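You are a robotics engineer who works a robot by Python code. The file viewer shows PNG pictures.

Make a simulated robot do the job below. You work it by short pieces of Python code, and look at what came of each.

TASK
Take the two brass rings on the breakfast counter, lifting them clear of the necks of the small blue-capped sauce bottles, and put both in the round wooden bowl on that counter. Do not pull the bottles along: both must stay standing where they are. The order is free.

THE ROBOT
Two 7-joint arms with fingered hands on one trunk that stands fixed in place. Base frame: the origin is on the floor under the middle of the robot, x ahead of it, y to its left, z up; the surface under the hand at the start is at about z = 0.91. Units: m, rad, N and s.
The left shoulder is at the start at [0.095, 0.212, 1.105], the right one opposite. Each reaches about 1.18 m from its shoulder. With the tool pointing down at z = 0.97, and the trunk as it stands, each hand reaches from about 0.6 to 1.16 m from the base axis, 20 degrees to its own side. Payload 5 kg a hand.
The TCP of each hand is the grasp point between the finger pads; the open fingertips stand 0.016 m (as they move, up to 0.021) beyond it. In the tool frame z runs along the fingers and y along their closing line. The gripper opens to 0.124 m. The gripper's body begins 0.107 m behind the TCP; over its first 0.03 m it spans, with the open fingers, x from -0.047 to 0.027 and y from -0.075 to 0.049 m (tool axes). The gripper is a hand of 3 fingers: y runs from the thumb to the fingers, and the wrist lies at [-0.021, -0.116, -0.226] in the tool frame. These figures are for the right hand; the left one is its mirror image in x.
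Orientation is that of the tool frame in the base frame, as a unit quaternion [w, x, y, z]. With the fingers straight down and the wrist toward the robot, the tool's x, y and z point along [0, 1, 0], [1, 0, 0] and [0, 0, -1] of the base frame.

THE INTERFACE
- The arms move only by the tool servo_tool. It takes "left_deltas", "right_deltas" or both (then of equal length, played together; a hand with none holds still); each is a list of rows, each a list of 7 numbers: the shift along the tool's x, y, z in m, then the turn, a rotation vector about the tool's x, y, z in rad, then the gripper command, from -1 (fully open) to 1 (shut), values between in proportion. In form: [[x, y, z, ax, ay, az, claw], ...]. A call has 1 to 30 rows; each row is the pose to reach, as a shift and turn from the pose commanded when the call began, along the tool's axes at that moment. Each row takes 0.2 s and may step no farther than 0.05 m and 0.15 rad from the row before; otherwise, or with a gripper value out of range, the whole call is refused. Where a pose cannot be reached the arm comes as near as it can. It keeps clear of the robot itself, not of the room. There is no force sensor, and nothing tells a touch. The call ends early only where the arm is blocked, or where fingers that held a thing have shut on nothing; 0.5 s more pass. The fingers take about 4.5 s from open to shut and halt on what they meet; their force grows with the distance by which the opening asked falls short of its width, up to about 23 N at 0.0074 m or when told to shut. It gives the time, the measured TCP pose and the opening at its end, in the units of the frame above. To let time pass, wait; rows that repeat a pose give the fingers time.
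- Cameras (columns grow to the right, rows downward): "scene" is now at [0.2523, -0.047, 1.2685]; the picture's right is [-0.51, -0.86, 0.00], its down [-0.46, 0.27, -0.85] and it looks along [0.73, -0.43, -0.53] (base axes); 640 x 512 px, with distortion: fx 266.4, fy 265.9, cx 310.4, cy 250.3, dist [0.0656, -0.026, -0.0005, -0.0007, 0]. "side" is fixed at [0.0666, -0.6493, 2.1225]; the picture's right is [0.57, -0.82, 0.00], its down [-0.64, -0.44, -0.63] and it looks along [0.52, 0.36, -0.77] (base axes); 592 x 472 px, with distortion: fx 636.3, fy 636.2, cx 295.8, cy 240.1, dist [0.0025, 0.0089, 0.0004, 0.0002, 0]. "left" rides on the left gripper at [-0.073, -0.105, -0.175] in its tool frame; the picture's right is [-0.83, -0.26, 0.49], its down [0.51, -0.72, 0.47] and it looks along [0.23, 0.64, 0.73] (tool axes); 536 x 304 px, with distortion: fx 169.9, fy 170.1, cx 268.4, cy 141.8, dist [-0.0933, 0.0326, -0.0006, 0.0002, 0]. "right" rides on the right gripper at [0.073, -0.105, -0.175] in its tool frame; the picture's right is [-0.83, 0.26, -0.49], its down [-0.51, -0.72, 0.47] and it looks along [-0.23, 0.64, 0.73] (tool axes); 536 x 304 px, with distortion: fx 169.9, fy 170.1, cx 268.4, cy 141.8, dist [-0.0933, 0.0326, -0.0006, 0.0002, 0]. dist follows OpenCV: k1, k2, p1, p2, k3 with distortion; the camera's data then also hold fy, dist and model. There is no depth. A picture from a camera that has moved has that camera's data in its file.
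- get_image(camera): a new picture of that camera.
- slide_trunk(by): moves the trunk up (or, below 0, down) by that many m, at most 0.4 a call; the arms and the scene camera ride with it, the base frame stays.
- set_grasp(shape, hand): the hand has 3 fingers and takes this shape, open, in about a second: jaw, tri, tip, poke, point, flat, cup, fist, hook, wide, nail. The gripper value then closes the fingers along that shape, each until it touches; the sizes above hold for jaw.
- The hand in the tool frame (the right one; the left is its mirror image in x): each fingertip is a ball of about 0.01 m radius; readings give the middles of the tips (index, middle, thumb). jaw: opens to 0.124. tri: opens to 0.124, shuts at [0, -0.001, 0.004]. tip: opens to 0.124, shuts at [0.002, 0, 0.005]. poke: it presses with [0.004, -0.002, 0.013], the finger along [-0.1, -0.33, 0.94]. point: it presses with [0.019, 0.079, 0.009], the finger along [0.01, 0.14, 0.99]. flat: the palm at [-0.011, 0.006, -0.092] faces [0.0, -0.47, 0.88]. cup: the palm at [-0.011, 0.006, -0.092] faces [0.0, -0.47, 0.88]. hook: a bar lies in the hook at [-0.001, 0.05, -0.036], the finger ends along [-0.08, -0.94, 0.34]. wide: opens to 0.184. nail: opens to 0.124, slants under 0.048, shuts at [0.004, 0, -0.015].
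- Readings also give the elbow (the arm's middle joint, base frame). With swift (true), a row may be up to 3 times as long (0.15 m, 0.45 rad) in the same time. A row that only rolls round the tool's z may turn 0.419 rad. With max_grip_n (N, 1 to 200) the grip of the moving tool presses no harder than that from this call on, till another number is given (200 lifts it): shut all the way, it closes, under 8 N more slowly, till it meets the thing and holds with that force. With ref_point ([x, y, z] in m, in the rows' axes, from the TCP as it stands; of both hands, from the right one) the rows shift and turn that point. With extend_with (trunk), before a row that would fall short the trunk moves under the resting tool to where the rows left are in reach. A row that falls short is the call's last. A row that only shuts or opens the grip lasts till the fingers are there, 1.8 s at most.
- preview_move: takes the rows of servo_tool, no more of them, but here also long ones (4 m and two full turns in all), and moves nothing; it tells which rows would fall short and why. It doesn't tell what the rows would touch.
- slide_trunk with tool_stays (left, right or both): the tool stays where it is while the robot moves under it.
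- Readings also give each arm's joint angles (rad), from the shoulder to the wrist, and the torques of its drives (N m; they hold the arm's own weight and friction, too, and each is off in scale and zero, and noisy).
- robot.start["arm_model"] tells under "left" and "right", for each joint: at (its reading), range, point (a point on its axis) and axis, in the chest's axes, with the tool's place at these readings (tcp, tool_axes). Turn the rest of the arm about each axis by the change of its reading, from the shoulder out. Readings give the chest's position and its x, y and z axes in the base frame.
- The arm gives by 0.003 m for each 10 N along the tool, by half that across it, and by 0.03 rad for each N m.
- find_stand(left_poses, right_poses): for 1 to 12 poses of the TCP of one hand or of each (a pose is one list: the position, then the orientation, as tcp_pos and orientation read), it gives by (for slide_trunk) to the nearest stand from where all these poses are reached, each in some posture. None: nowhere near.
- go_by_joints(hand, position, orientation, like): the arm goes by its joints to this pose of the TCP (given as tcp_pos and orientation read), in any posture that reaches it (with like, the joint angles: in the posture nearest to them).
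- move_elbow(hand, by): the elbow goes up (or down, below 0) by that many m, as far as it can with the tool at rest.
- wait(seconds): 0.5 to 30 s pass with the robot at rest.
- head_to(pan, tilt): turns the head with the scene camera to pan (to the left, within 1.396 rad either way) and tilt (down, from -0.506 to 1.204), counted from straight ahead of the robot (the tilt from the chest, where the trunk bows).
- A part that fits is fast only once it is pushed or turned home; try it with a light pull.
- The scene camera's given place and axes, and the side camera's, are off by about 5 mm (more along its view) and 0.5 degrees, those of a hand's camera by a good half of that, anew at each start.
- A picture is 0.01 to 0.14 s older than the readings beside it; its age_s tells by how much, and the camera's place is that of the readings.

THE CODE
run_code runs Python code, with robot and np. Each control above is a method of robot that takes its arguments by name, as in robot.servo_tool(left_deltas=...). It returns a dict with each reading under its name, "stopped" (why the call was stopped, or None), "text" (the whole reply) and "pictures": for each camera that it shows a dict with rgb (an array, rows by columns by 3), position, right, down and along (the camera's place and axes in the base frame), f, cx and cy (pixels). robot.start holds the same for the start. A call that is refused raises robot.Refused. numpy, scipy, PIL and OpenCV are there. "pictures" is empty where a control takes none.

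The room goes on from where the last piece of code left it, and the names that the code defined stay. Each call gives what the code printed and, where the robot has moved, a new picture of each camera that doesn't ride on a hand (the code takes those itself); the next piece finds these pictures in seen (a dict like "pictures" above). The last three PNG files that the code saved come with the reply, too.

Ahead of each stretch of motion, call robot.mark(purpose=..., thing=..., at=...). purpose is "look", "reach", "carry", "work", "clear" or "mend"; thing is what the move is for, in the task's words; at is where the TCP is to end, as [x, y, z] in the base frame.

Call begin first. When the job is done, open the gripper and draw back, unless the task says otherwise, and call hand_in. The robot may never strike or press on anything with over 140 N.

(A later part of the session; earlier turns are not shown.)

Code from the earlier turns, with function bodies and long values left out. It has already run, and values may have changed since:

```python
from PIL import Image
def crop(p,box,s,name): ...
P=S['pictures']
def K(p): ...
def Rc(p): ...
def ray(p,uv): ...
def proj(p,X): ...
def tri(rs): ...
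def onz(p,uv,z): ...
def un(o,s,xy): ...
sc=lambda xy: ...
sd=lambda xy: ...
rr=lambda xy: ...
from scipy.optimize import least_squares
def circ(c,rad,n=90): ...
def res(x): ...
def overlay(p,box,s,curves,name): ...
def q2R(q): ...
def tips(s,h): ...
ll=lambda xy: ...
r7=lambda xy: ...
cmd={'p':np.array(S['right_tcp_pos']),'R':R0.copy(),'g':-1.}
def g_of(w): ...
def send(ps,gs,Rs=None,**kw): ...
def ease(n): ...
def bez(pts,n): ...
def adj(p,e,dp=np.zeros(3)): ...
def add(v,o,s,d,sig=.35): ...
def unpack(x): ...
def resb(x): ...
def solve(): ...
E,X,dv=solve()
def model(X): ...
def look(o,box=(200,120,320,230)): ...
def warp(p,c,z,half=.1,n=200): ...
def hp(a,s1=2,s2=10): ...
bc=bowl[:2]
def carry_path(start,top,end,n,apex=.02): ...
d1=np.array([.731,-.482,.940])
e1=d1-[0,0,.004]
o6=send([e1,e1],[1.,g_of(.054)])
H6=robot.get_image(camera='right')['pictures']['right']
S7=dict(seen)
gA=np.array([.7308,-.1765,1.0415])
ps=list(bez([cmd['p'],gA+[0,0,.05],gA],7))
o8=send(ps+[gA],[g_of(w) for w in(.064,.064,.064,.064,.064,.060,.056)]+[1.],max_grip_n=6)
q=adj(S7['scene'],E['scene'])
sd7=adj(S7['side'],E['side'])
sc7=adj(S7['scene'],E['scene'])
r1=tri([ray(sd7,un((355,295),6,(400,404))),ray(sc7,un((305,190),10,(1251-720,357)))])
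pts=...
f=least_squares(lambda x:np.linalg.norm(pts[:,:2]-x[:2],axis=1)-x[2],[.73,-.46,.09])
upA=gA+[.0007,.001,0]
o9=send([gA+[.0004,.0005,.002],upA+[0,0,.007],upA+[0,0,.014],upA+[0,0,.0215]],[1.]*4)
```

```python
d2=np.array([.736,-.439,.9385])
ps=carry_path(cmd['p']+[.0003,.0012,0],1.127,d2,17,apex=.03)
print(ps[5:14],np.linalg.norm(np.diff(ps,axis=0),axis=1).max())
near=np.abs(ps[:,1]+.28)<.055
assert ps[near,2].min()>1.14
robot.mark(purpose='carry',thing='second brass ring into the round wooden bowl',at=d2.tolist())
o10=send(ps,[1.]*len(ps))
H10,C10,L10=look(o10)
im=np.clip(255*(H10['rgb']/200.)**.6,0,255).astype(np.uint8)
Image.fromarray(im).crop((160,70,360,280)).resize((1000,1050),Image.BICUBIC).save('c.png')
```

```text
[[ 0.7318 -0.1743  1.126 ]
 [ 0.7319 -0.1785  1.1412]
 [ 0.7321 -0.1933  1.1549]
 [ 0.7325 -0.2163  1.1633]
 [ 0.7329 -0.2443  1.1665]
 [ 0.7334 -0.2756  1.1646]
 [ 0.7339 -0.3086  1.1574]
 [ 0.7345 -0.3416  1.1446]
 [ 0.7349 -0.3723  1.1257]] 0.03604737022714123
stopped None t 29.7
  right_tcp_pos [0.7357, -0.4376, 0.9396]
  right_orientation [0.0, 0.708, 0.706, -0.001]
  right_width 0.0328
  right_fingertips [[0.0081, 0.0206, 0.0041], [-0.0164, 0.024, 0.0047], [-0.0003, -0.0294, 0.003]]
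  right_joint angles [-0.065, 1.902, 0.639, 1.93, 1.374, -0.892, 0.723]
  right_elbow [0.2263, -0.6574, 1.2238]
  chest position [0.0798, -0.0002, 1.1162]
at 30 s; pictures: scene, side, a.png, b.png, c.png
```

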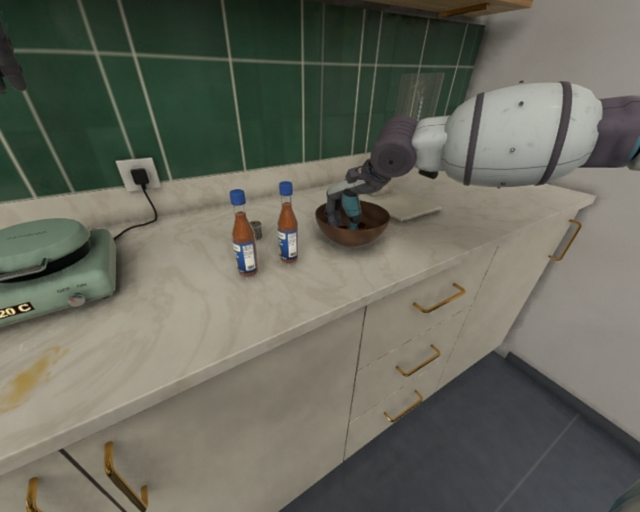

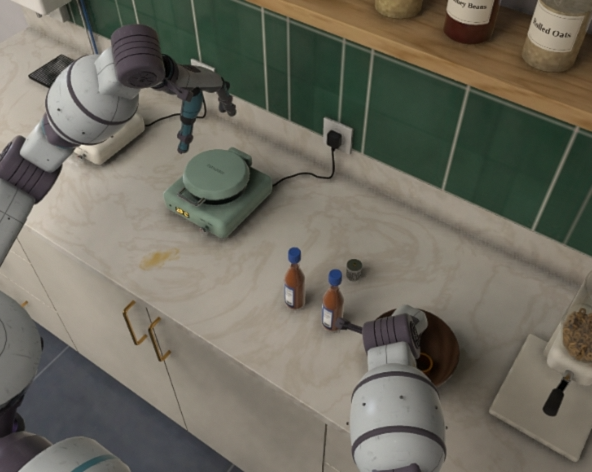

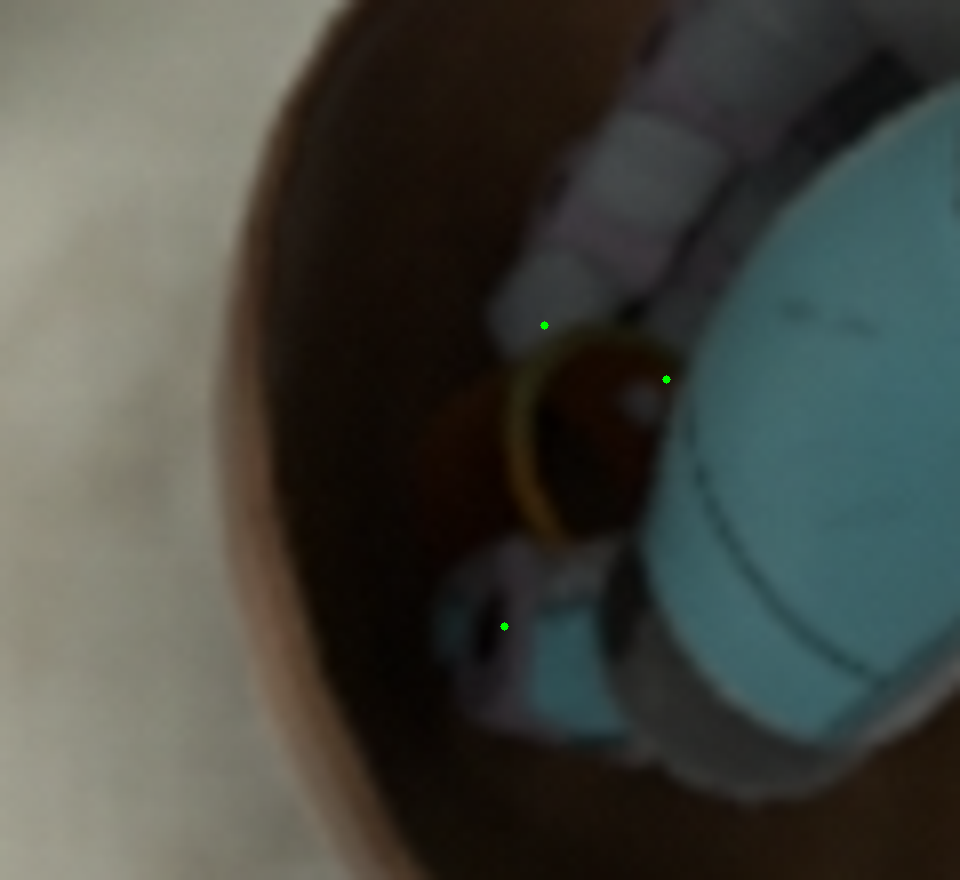

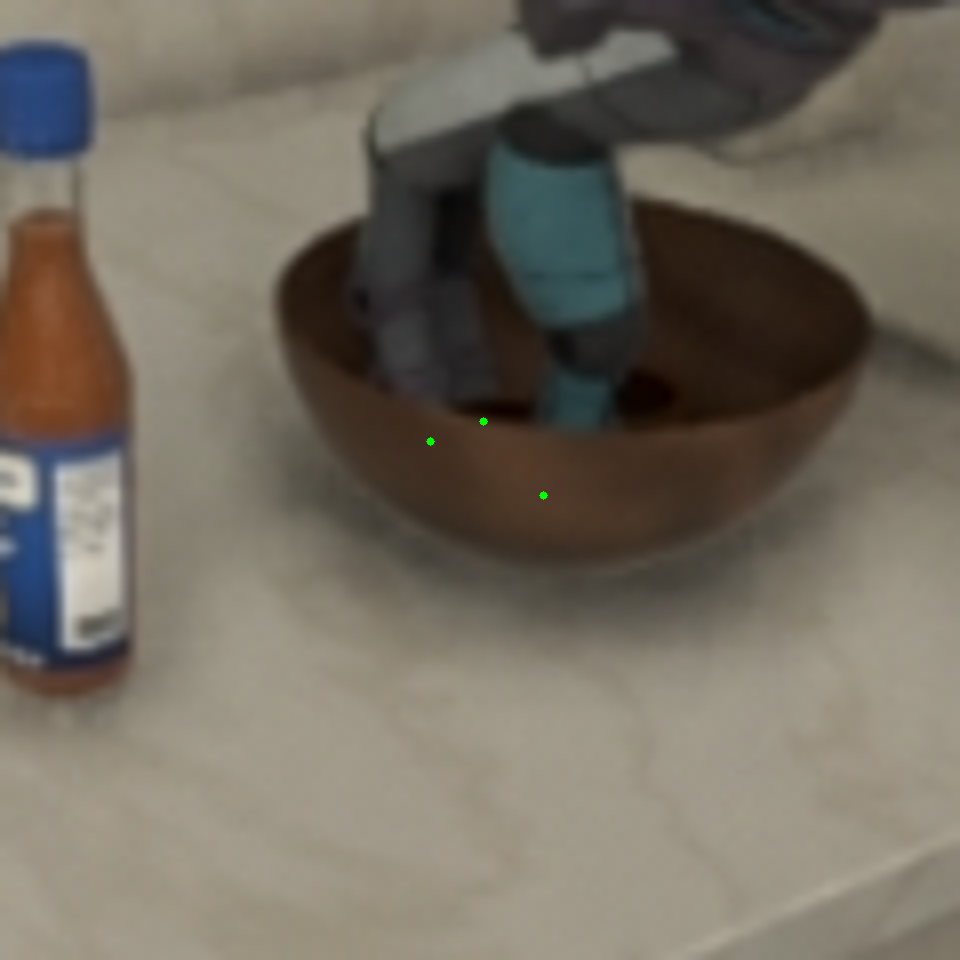

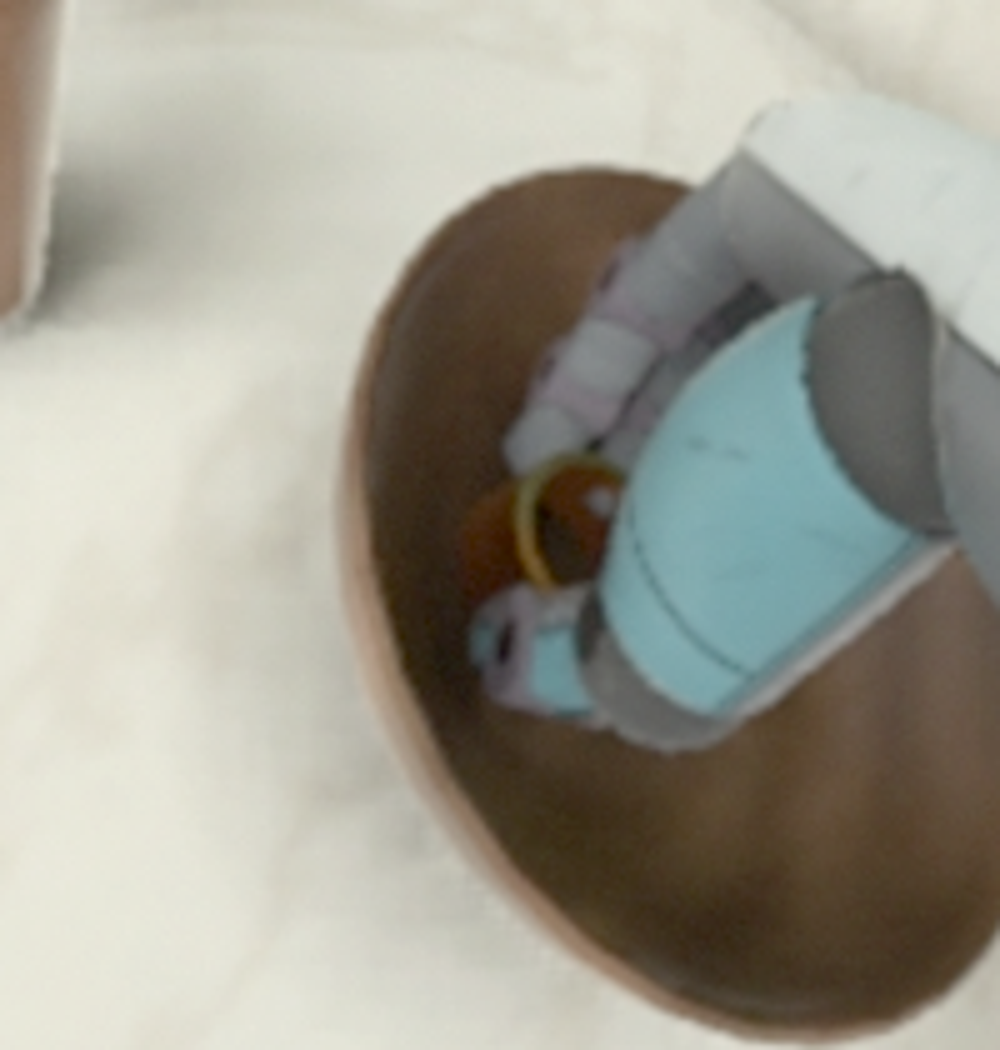

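```python
fin=np.array([.62,-.57,1.18])
robot.mark(purpose='clear',thing='second brass ring in the round wooden bowl',at=fin.tolist())
o11=send([d2],[g_of(.047)])
if o11['right_width']>.042 and not o11['stopped']:
    ps=bez([d2,d2+[0,0,.08],d2+[0,0,.18],fin],15)
    k=int(np.argmax(ps[:,2]>.965))
    gs=np.r_[np.full(k,g_of(.047)),np.linspace(g_of(.052),-1,len(ps)-k)]
    o12=send(ps,gs)
H=robot.get_image(camera='right')['pictures']['right']
C=robot.get_image(camera='scene')['pictures']['scene']
D=robot.get_image(camera='side')['pictures']['side']
Image.fromarray(H['rgb']).resize((1072,608),Image.BICUBIC).save('a.png')
Image.fromarray(np.vstack([P['scene']['rgb'][170:290,210:450],C['rgb'][170:290,210:450]])).resize((960,960),Image.BICUBIC).save('b.png')
Image.fromarray(np.hstack([P['side']['rgb'][235:405,270:470],D['rgb'][235:405,270:470]])).resize((1600,680),Image.BICUBIC).save('c.png')
```

```text
stopped None t 31.5
  right_tcp_pos [0.7353, -0.4381, 0.9398]
  right_orientation [0.0, 0.708, 0.706, 0.0]
  right_width 0.0462
  right_fingertips [[0.0086, 0.0324, 0.0049], [-0.0162, 0.0328, 0.0055], [-0.0003, -0.0341, 0.0043]]
  right_joint angles [-0.063, 1.901, 0.639, 1.93, 1.374, -0.892, 0.723]
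  right_elbow [0.2263, -0.6574, 1.2238]
  chest position [0.0796, -0.0003, 1.1162]
stopped None t 35.0
  right_tcp_pos [0.6202, -0.5692, 1.1805]
  right_orientation [0.0, 0.708, 0.706, -0.001]
  right_width 0.1136
  right_fingertips [[0.0093, 0.0653, 0.0052], [-0.0159, 0.0669, 0.005], [-0.0001, -0.068, 0.0026]]
  right_joint angles [0.4, 1.682, 0.787, 1.784, 1.625, -1.478, 0.295]
  right_elbow [0.136, -0.684, 1.1769]
  chest position [0.0791, -0.0001, 1.1175]
at 35 s; pictures: scene, side, a.png, b.png, c.png
```

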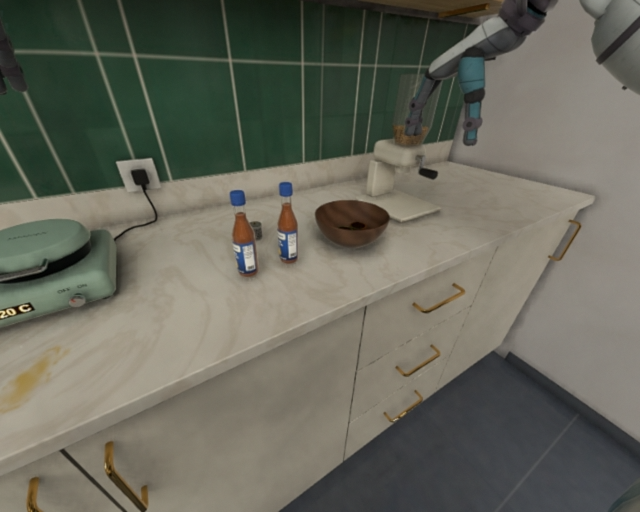

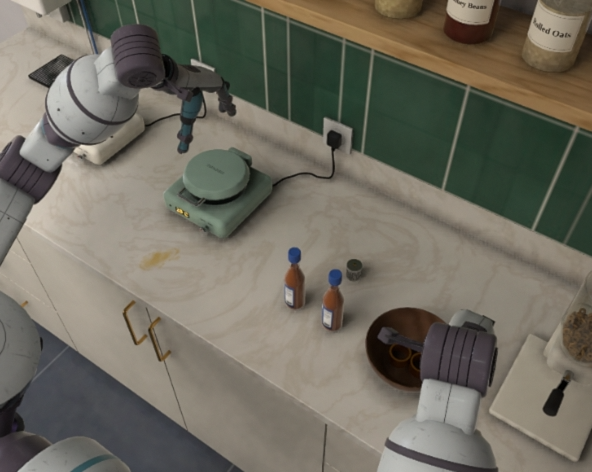

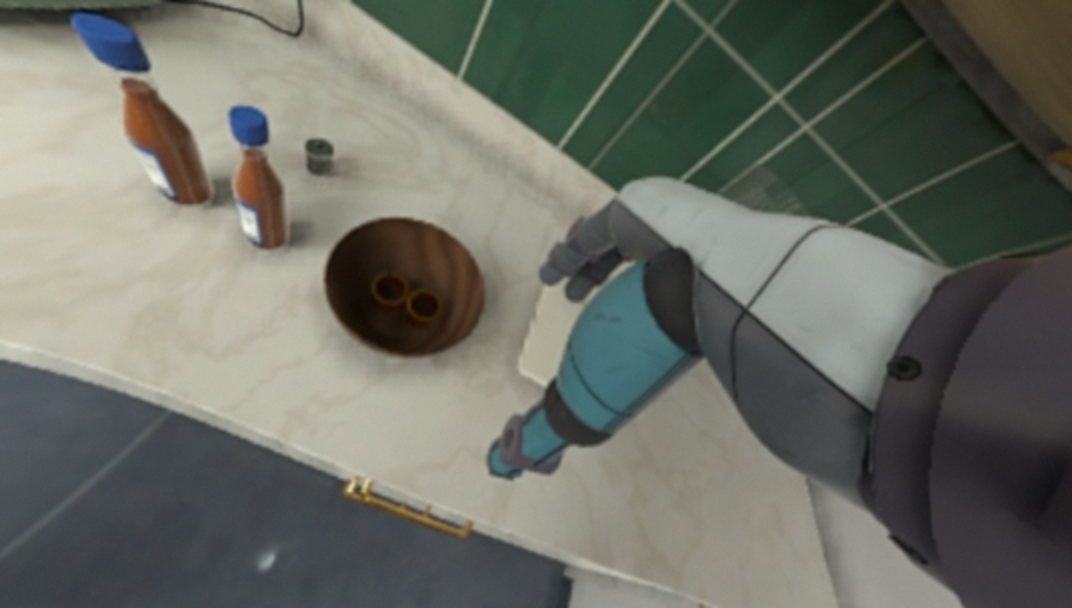

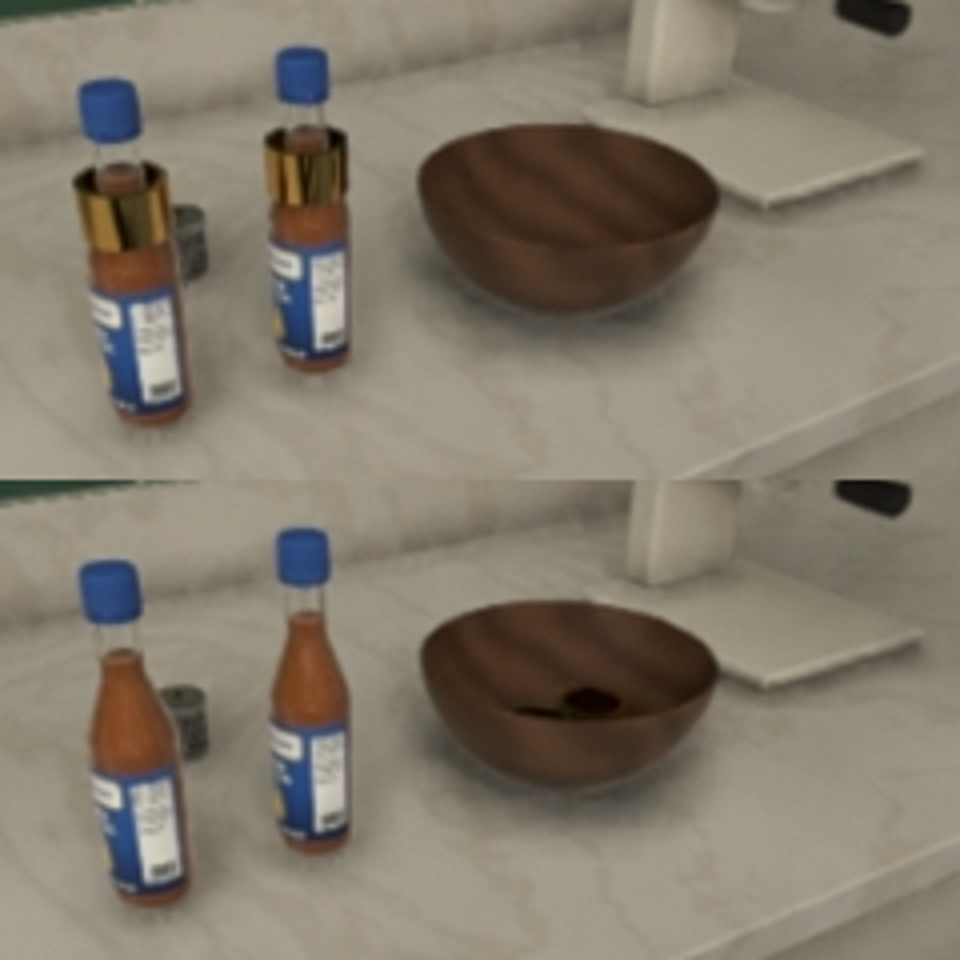

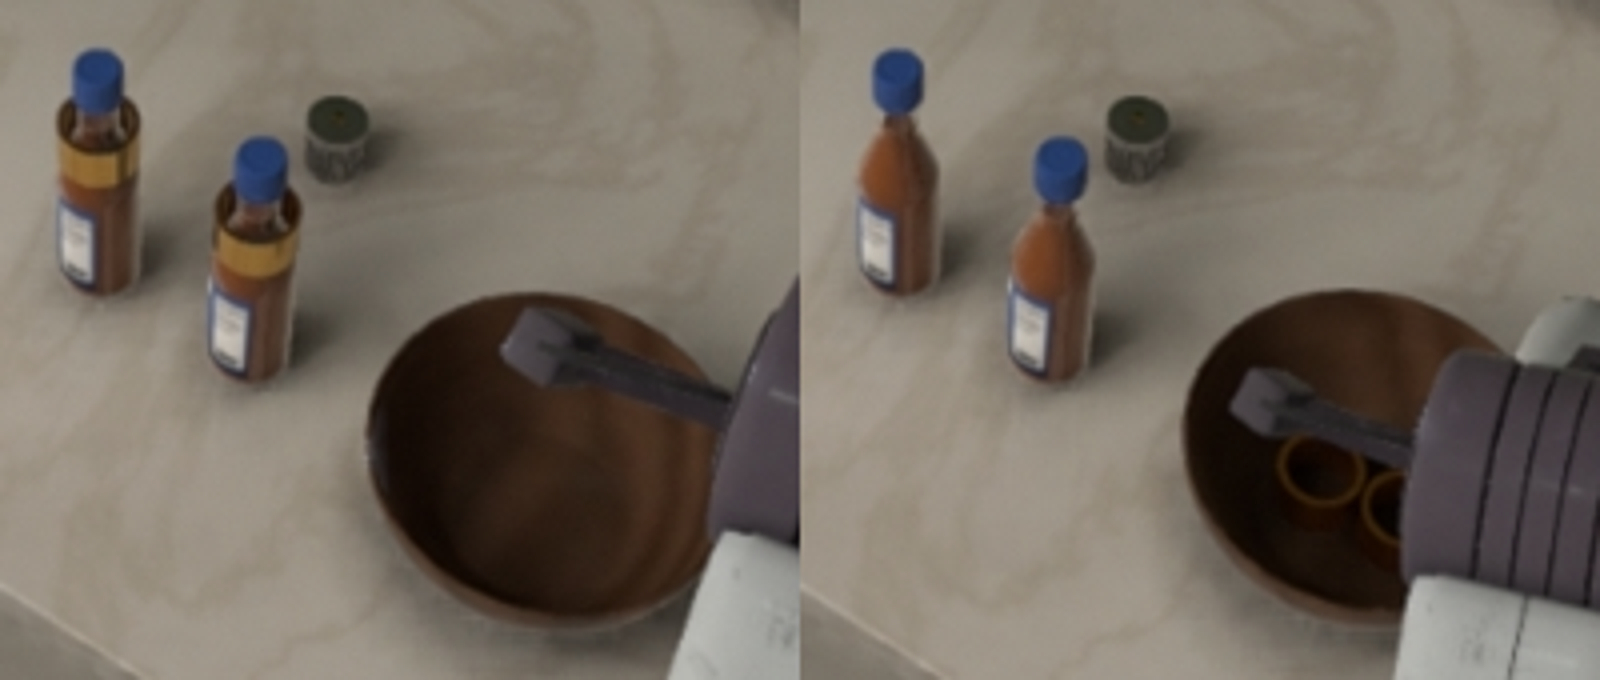

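Request:
hand_in()

```text
Handed in.
```

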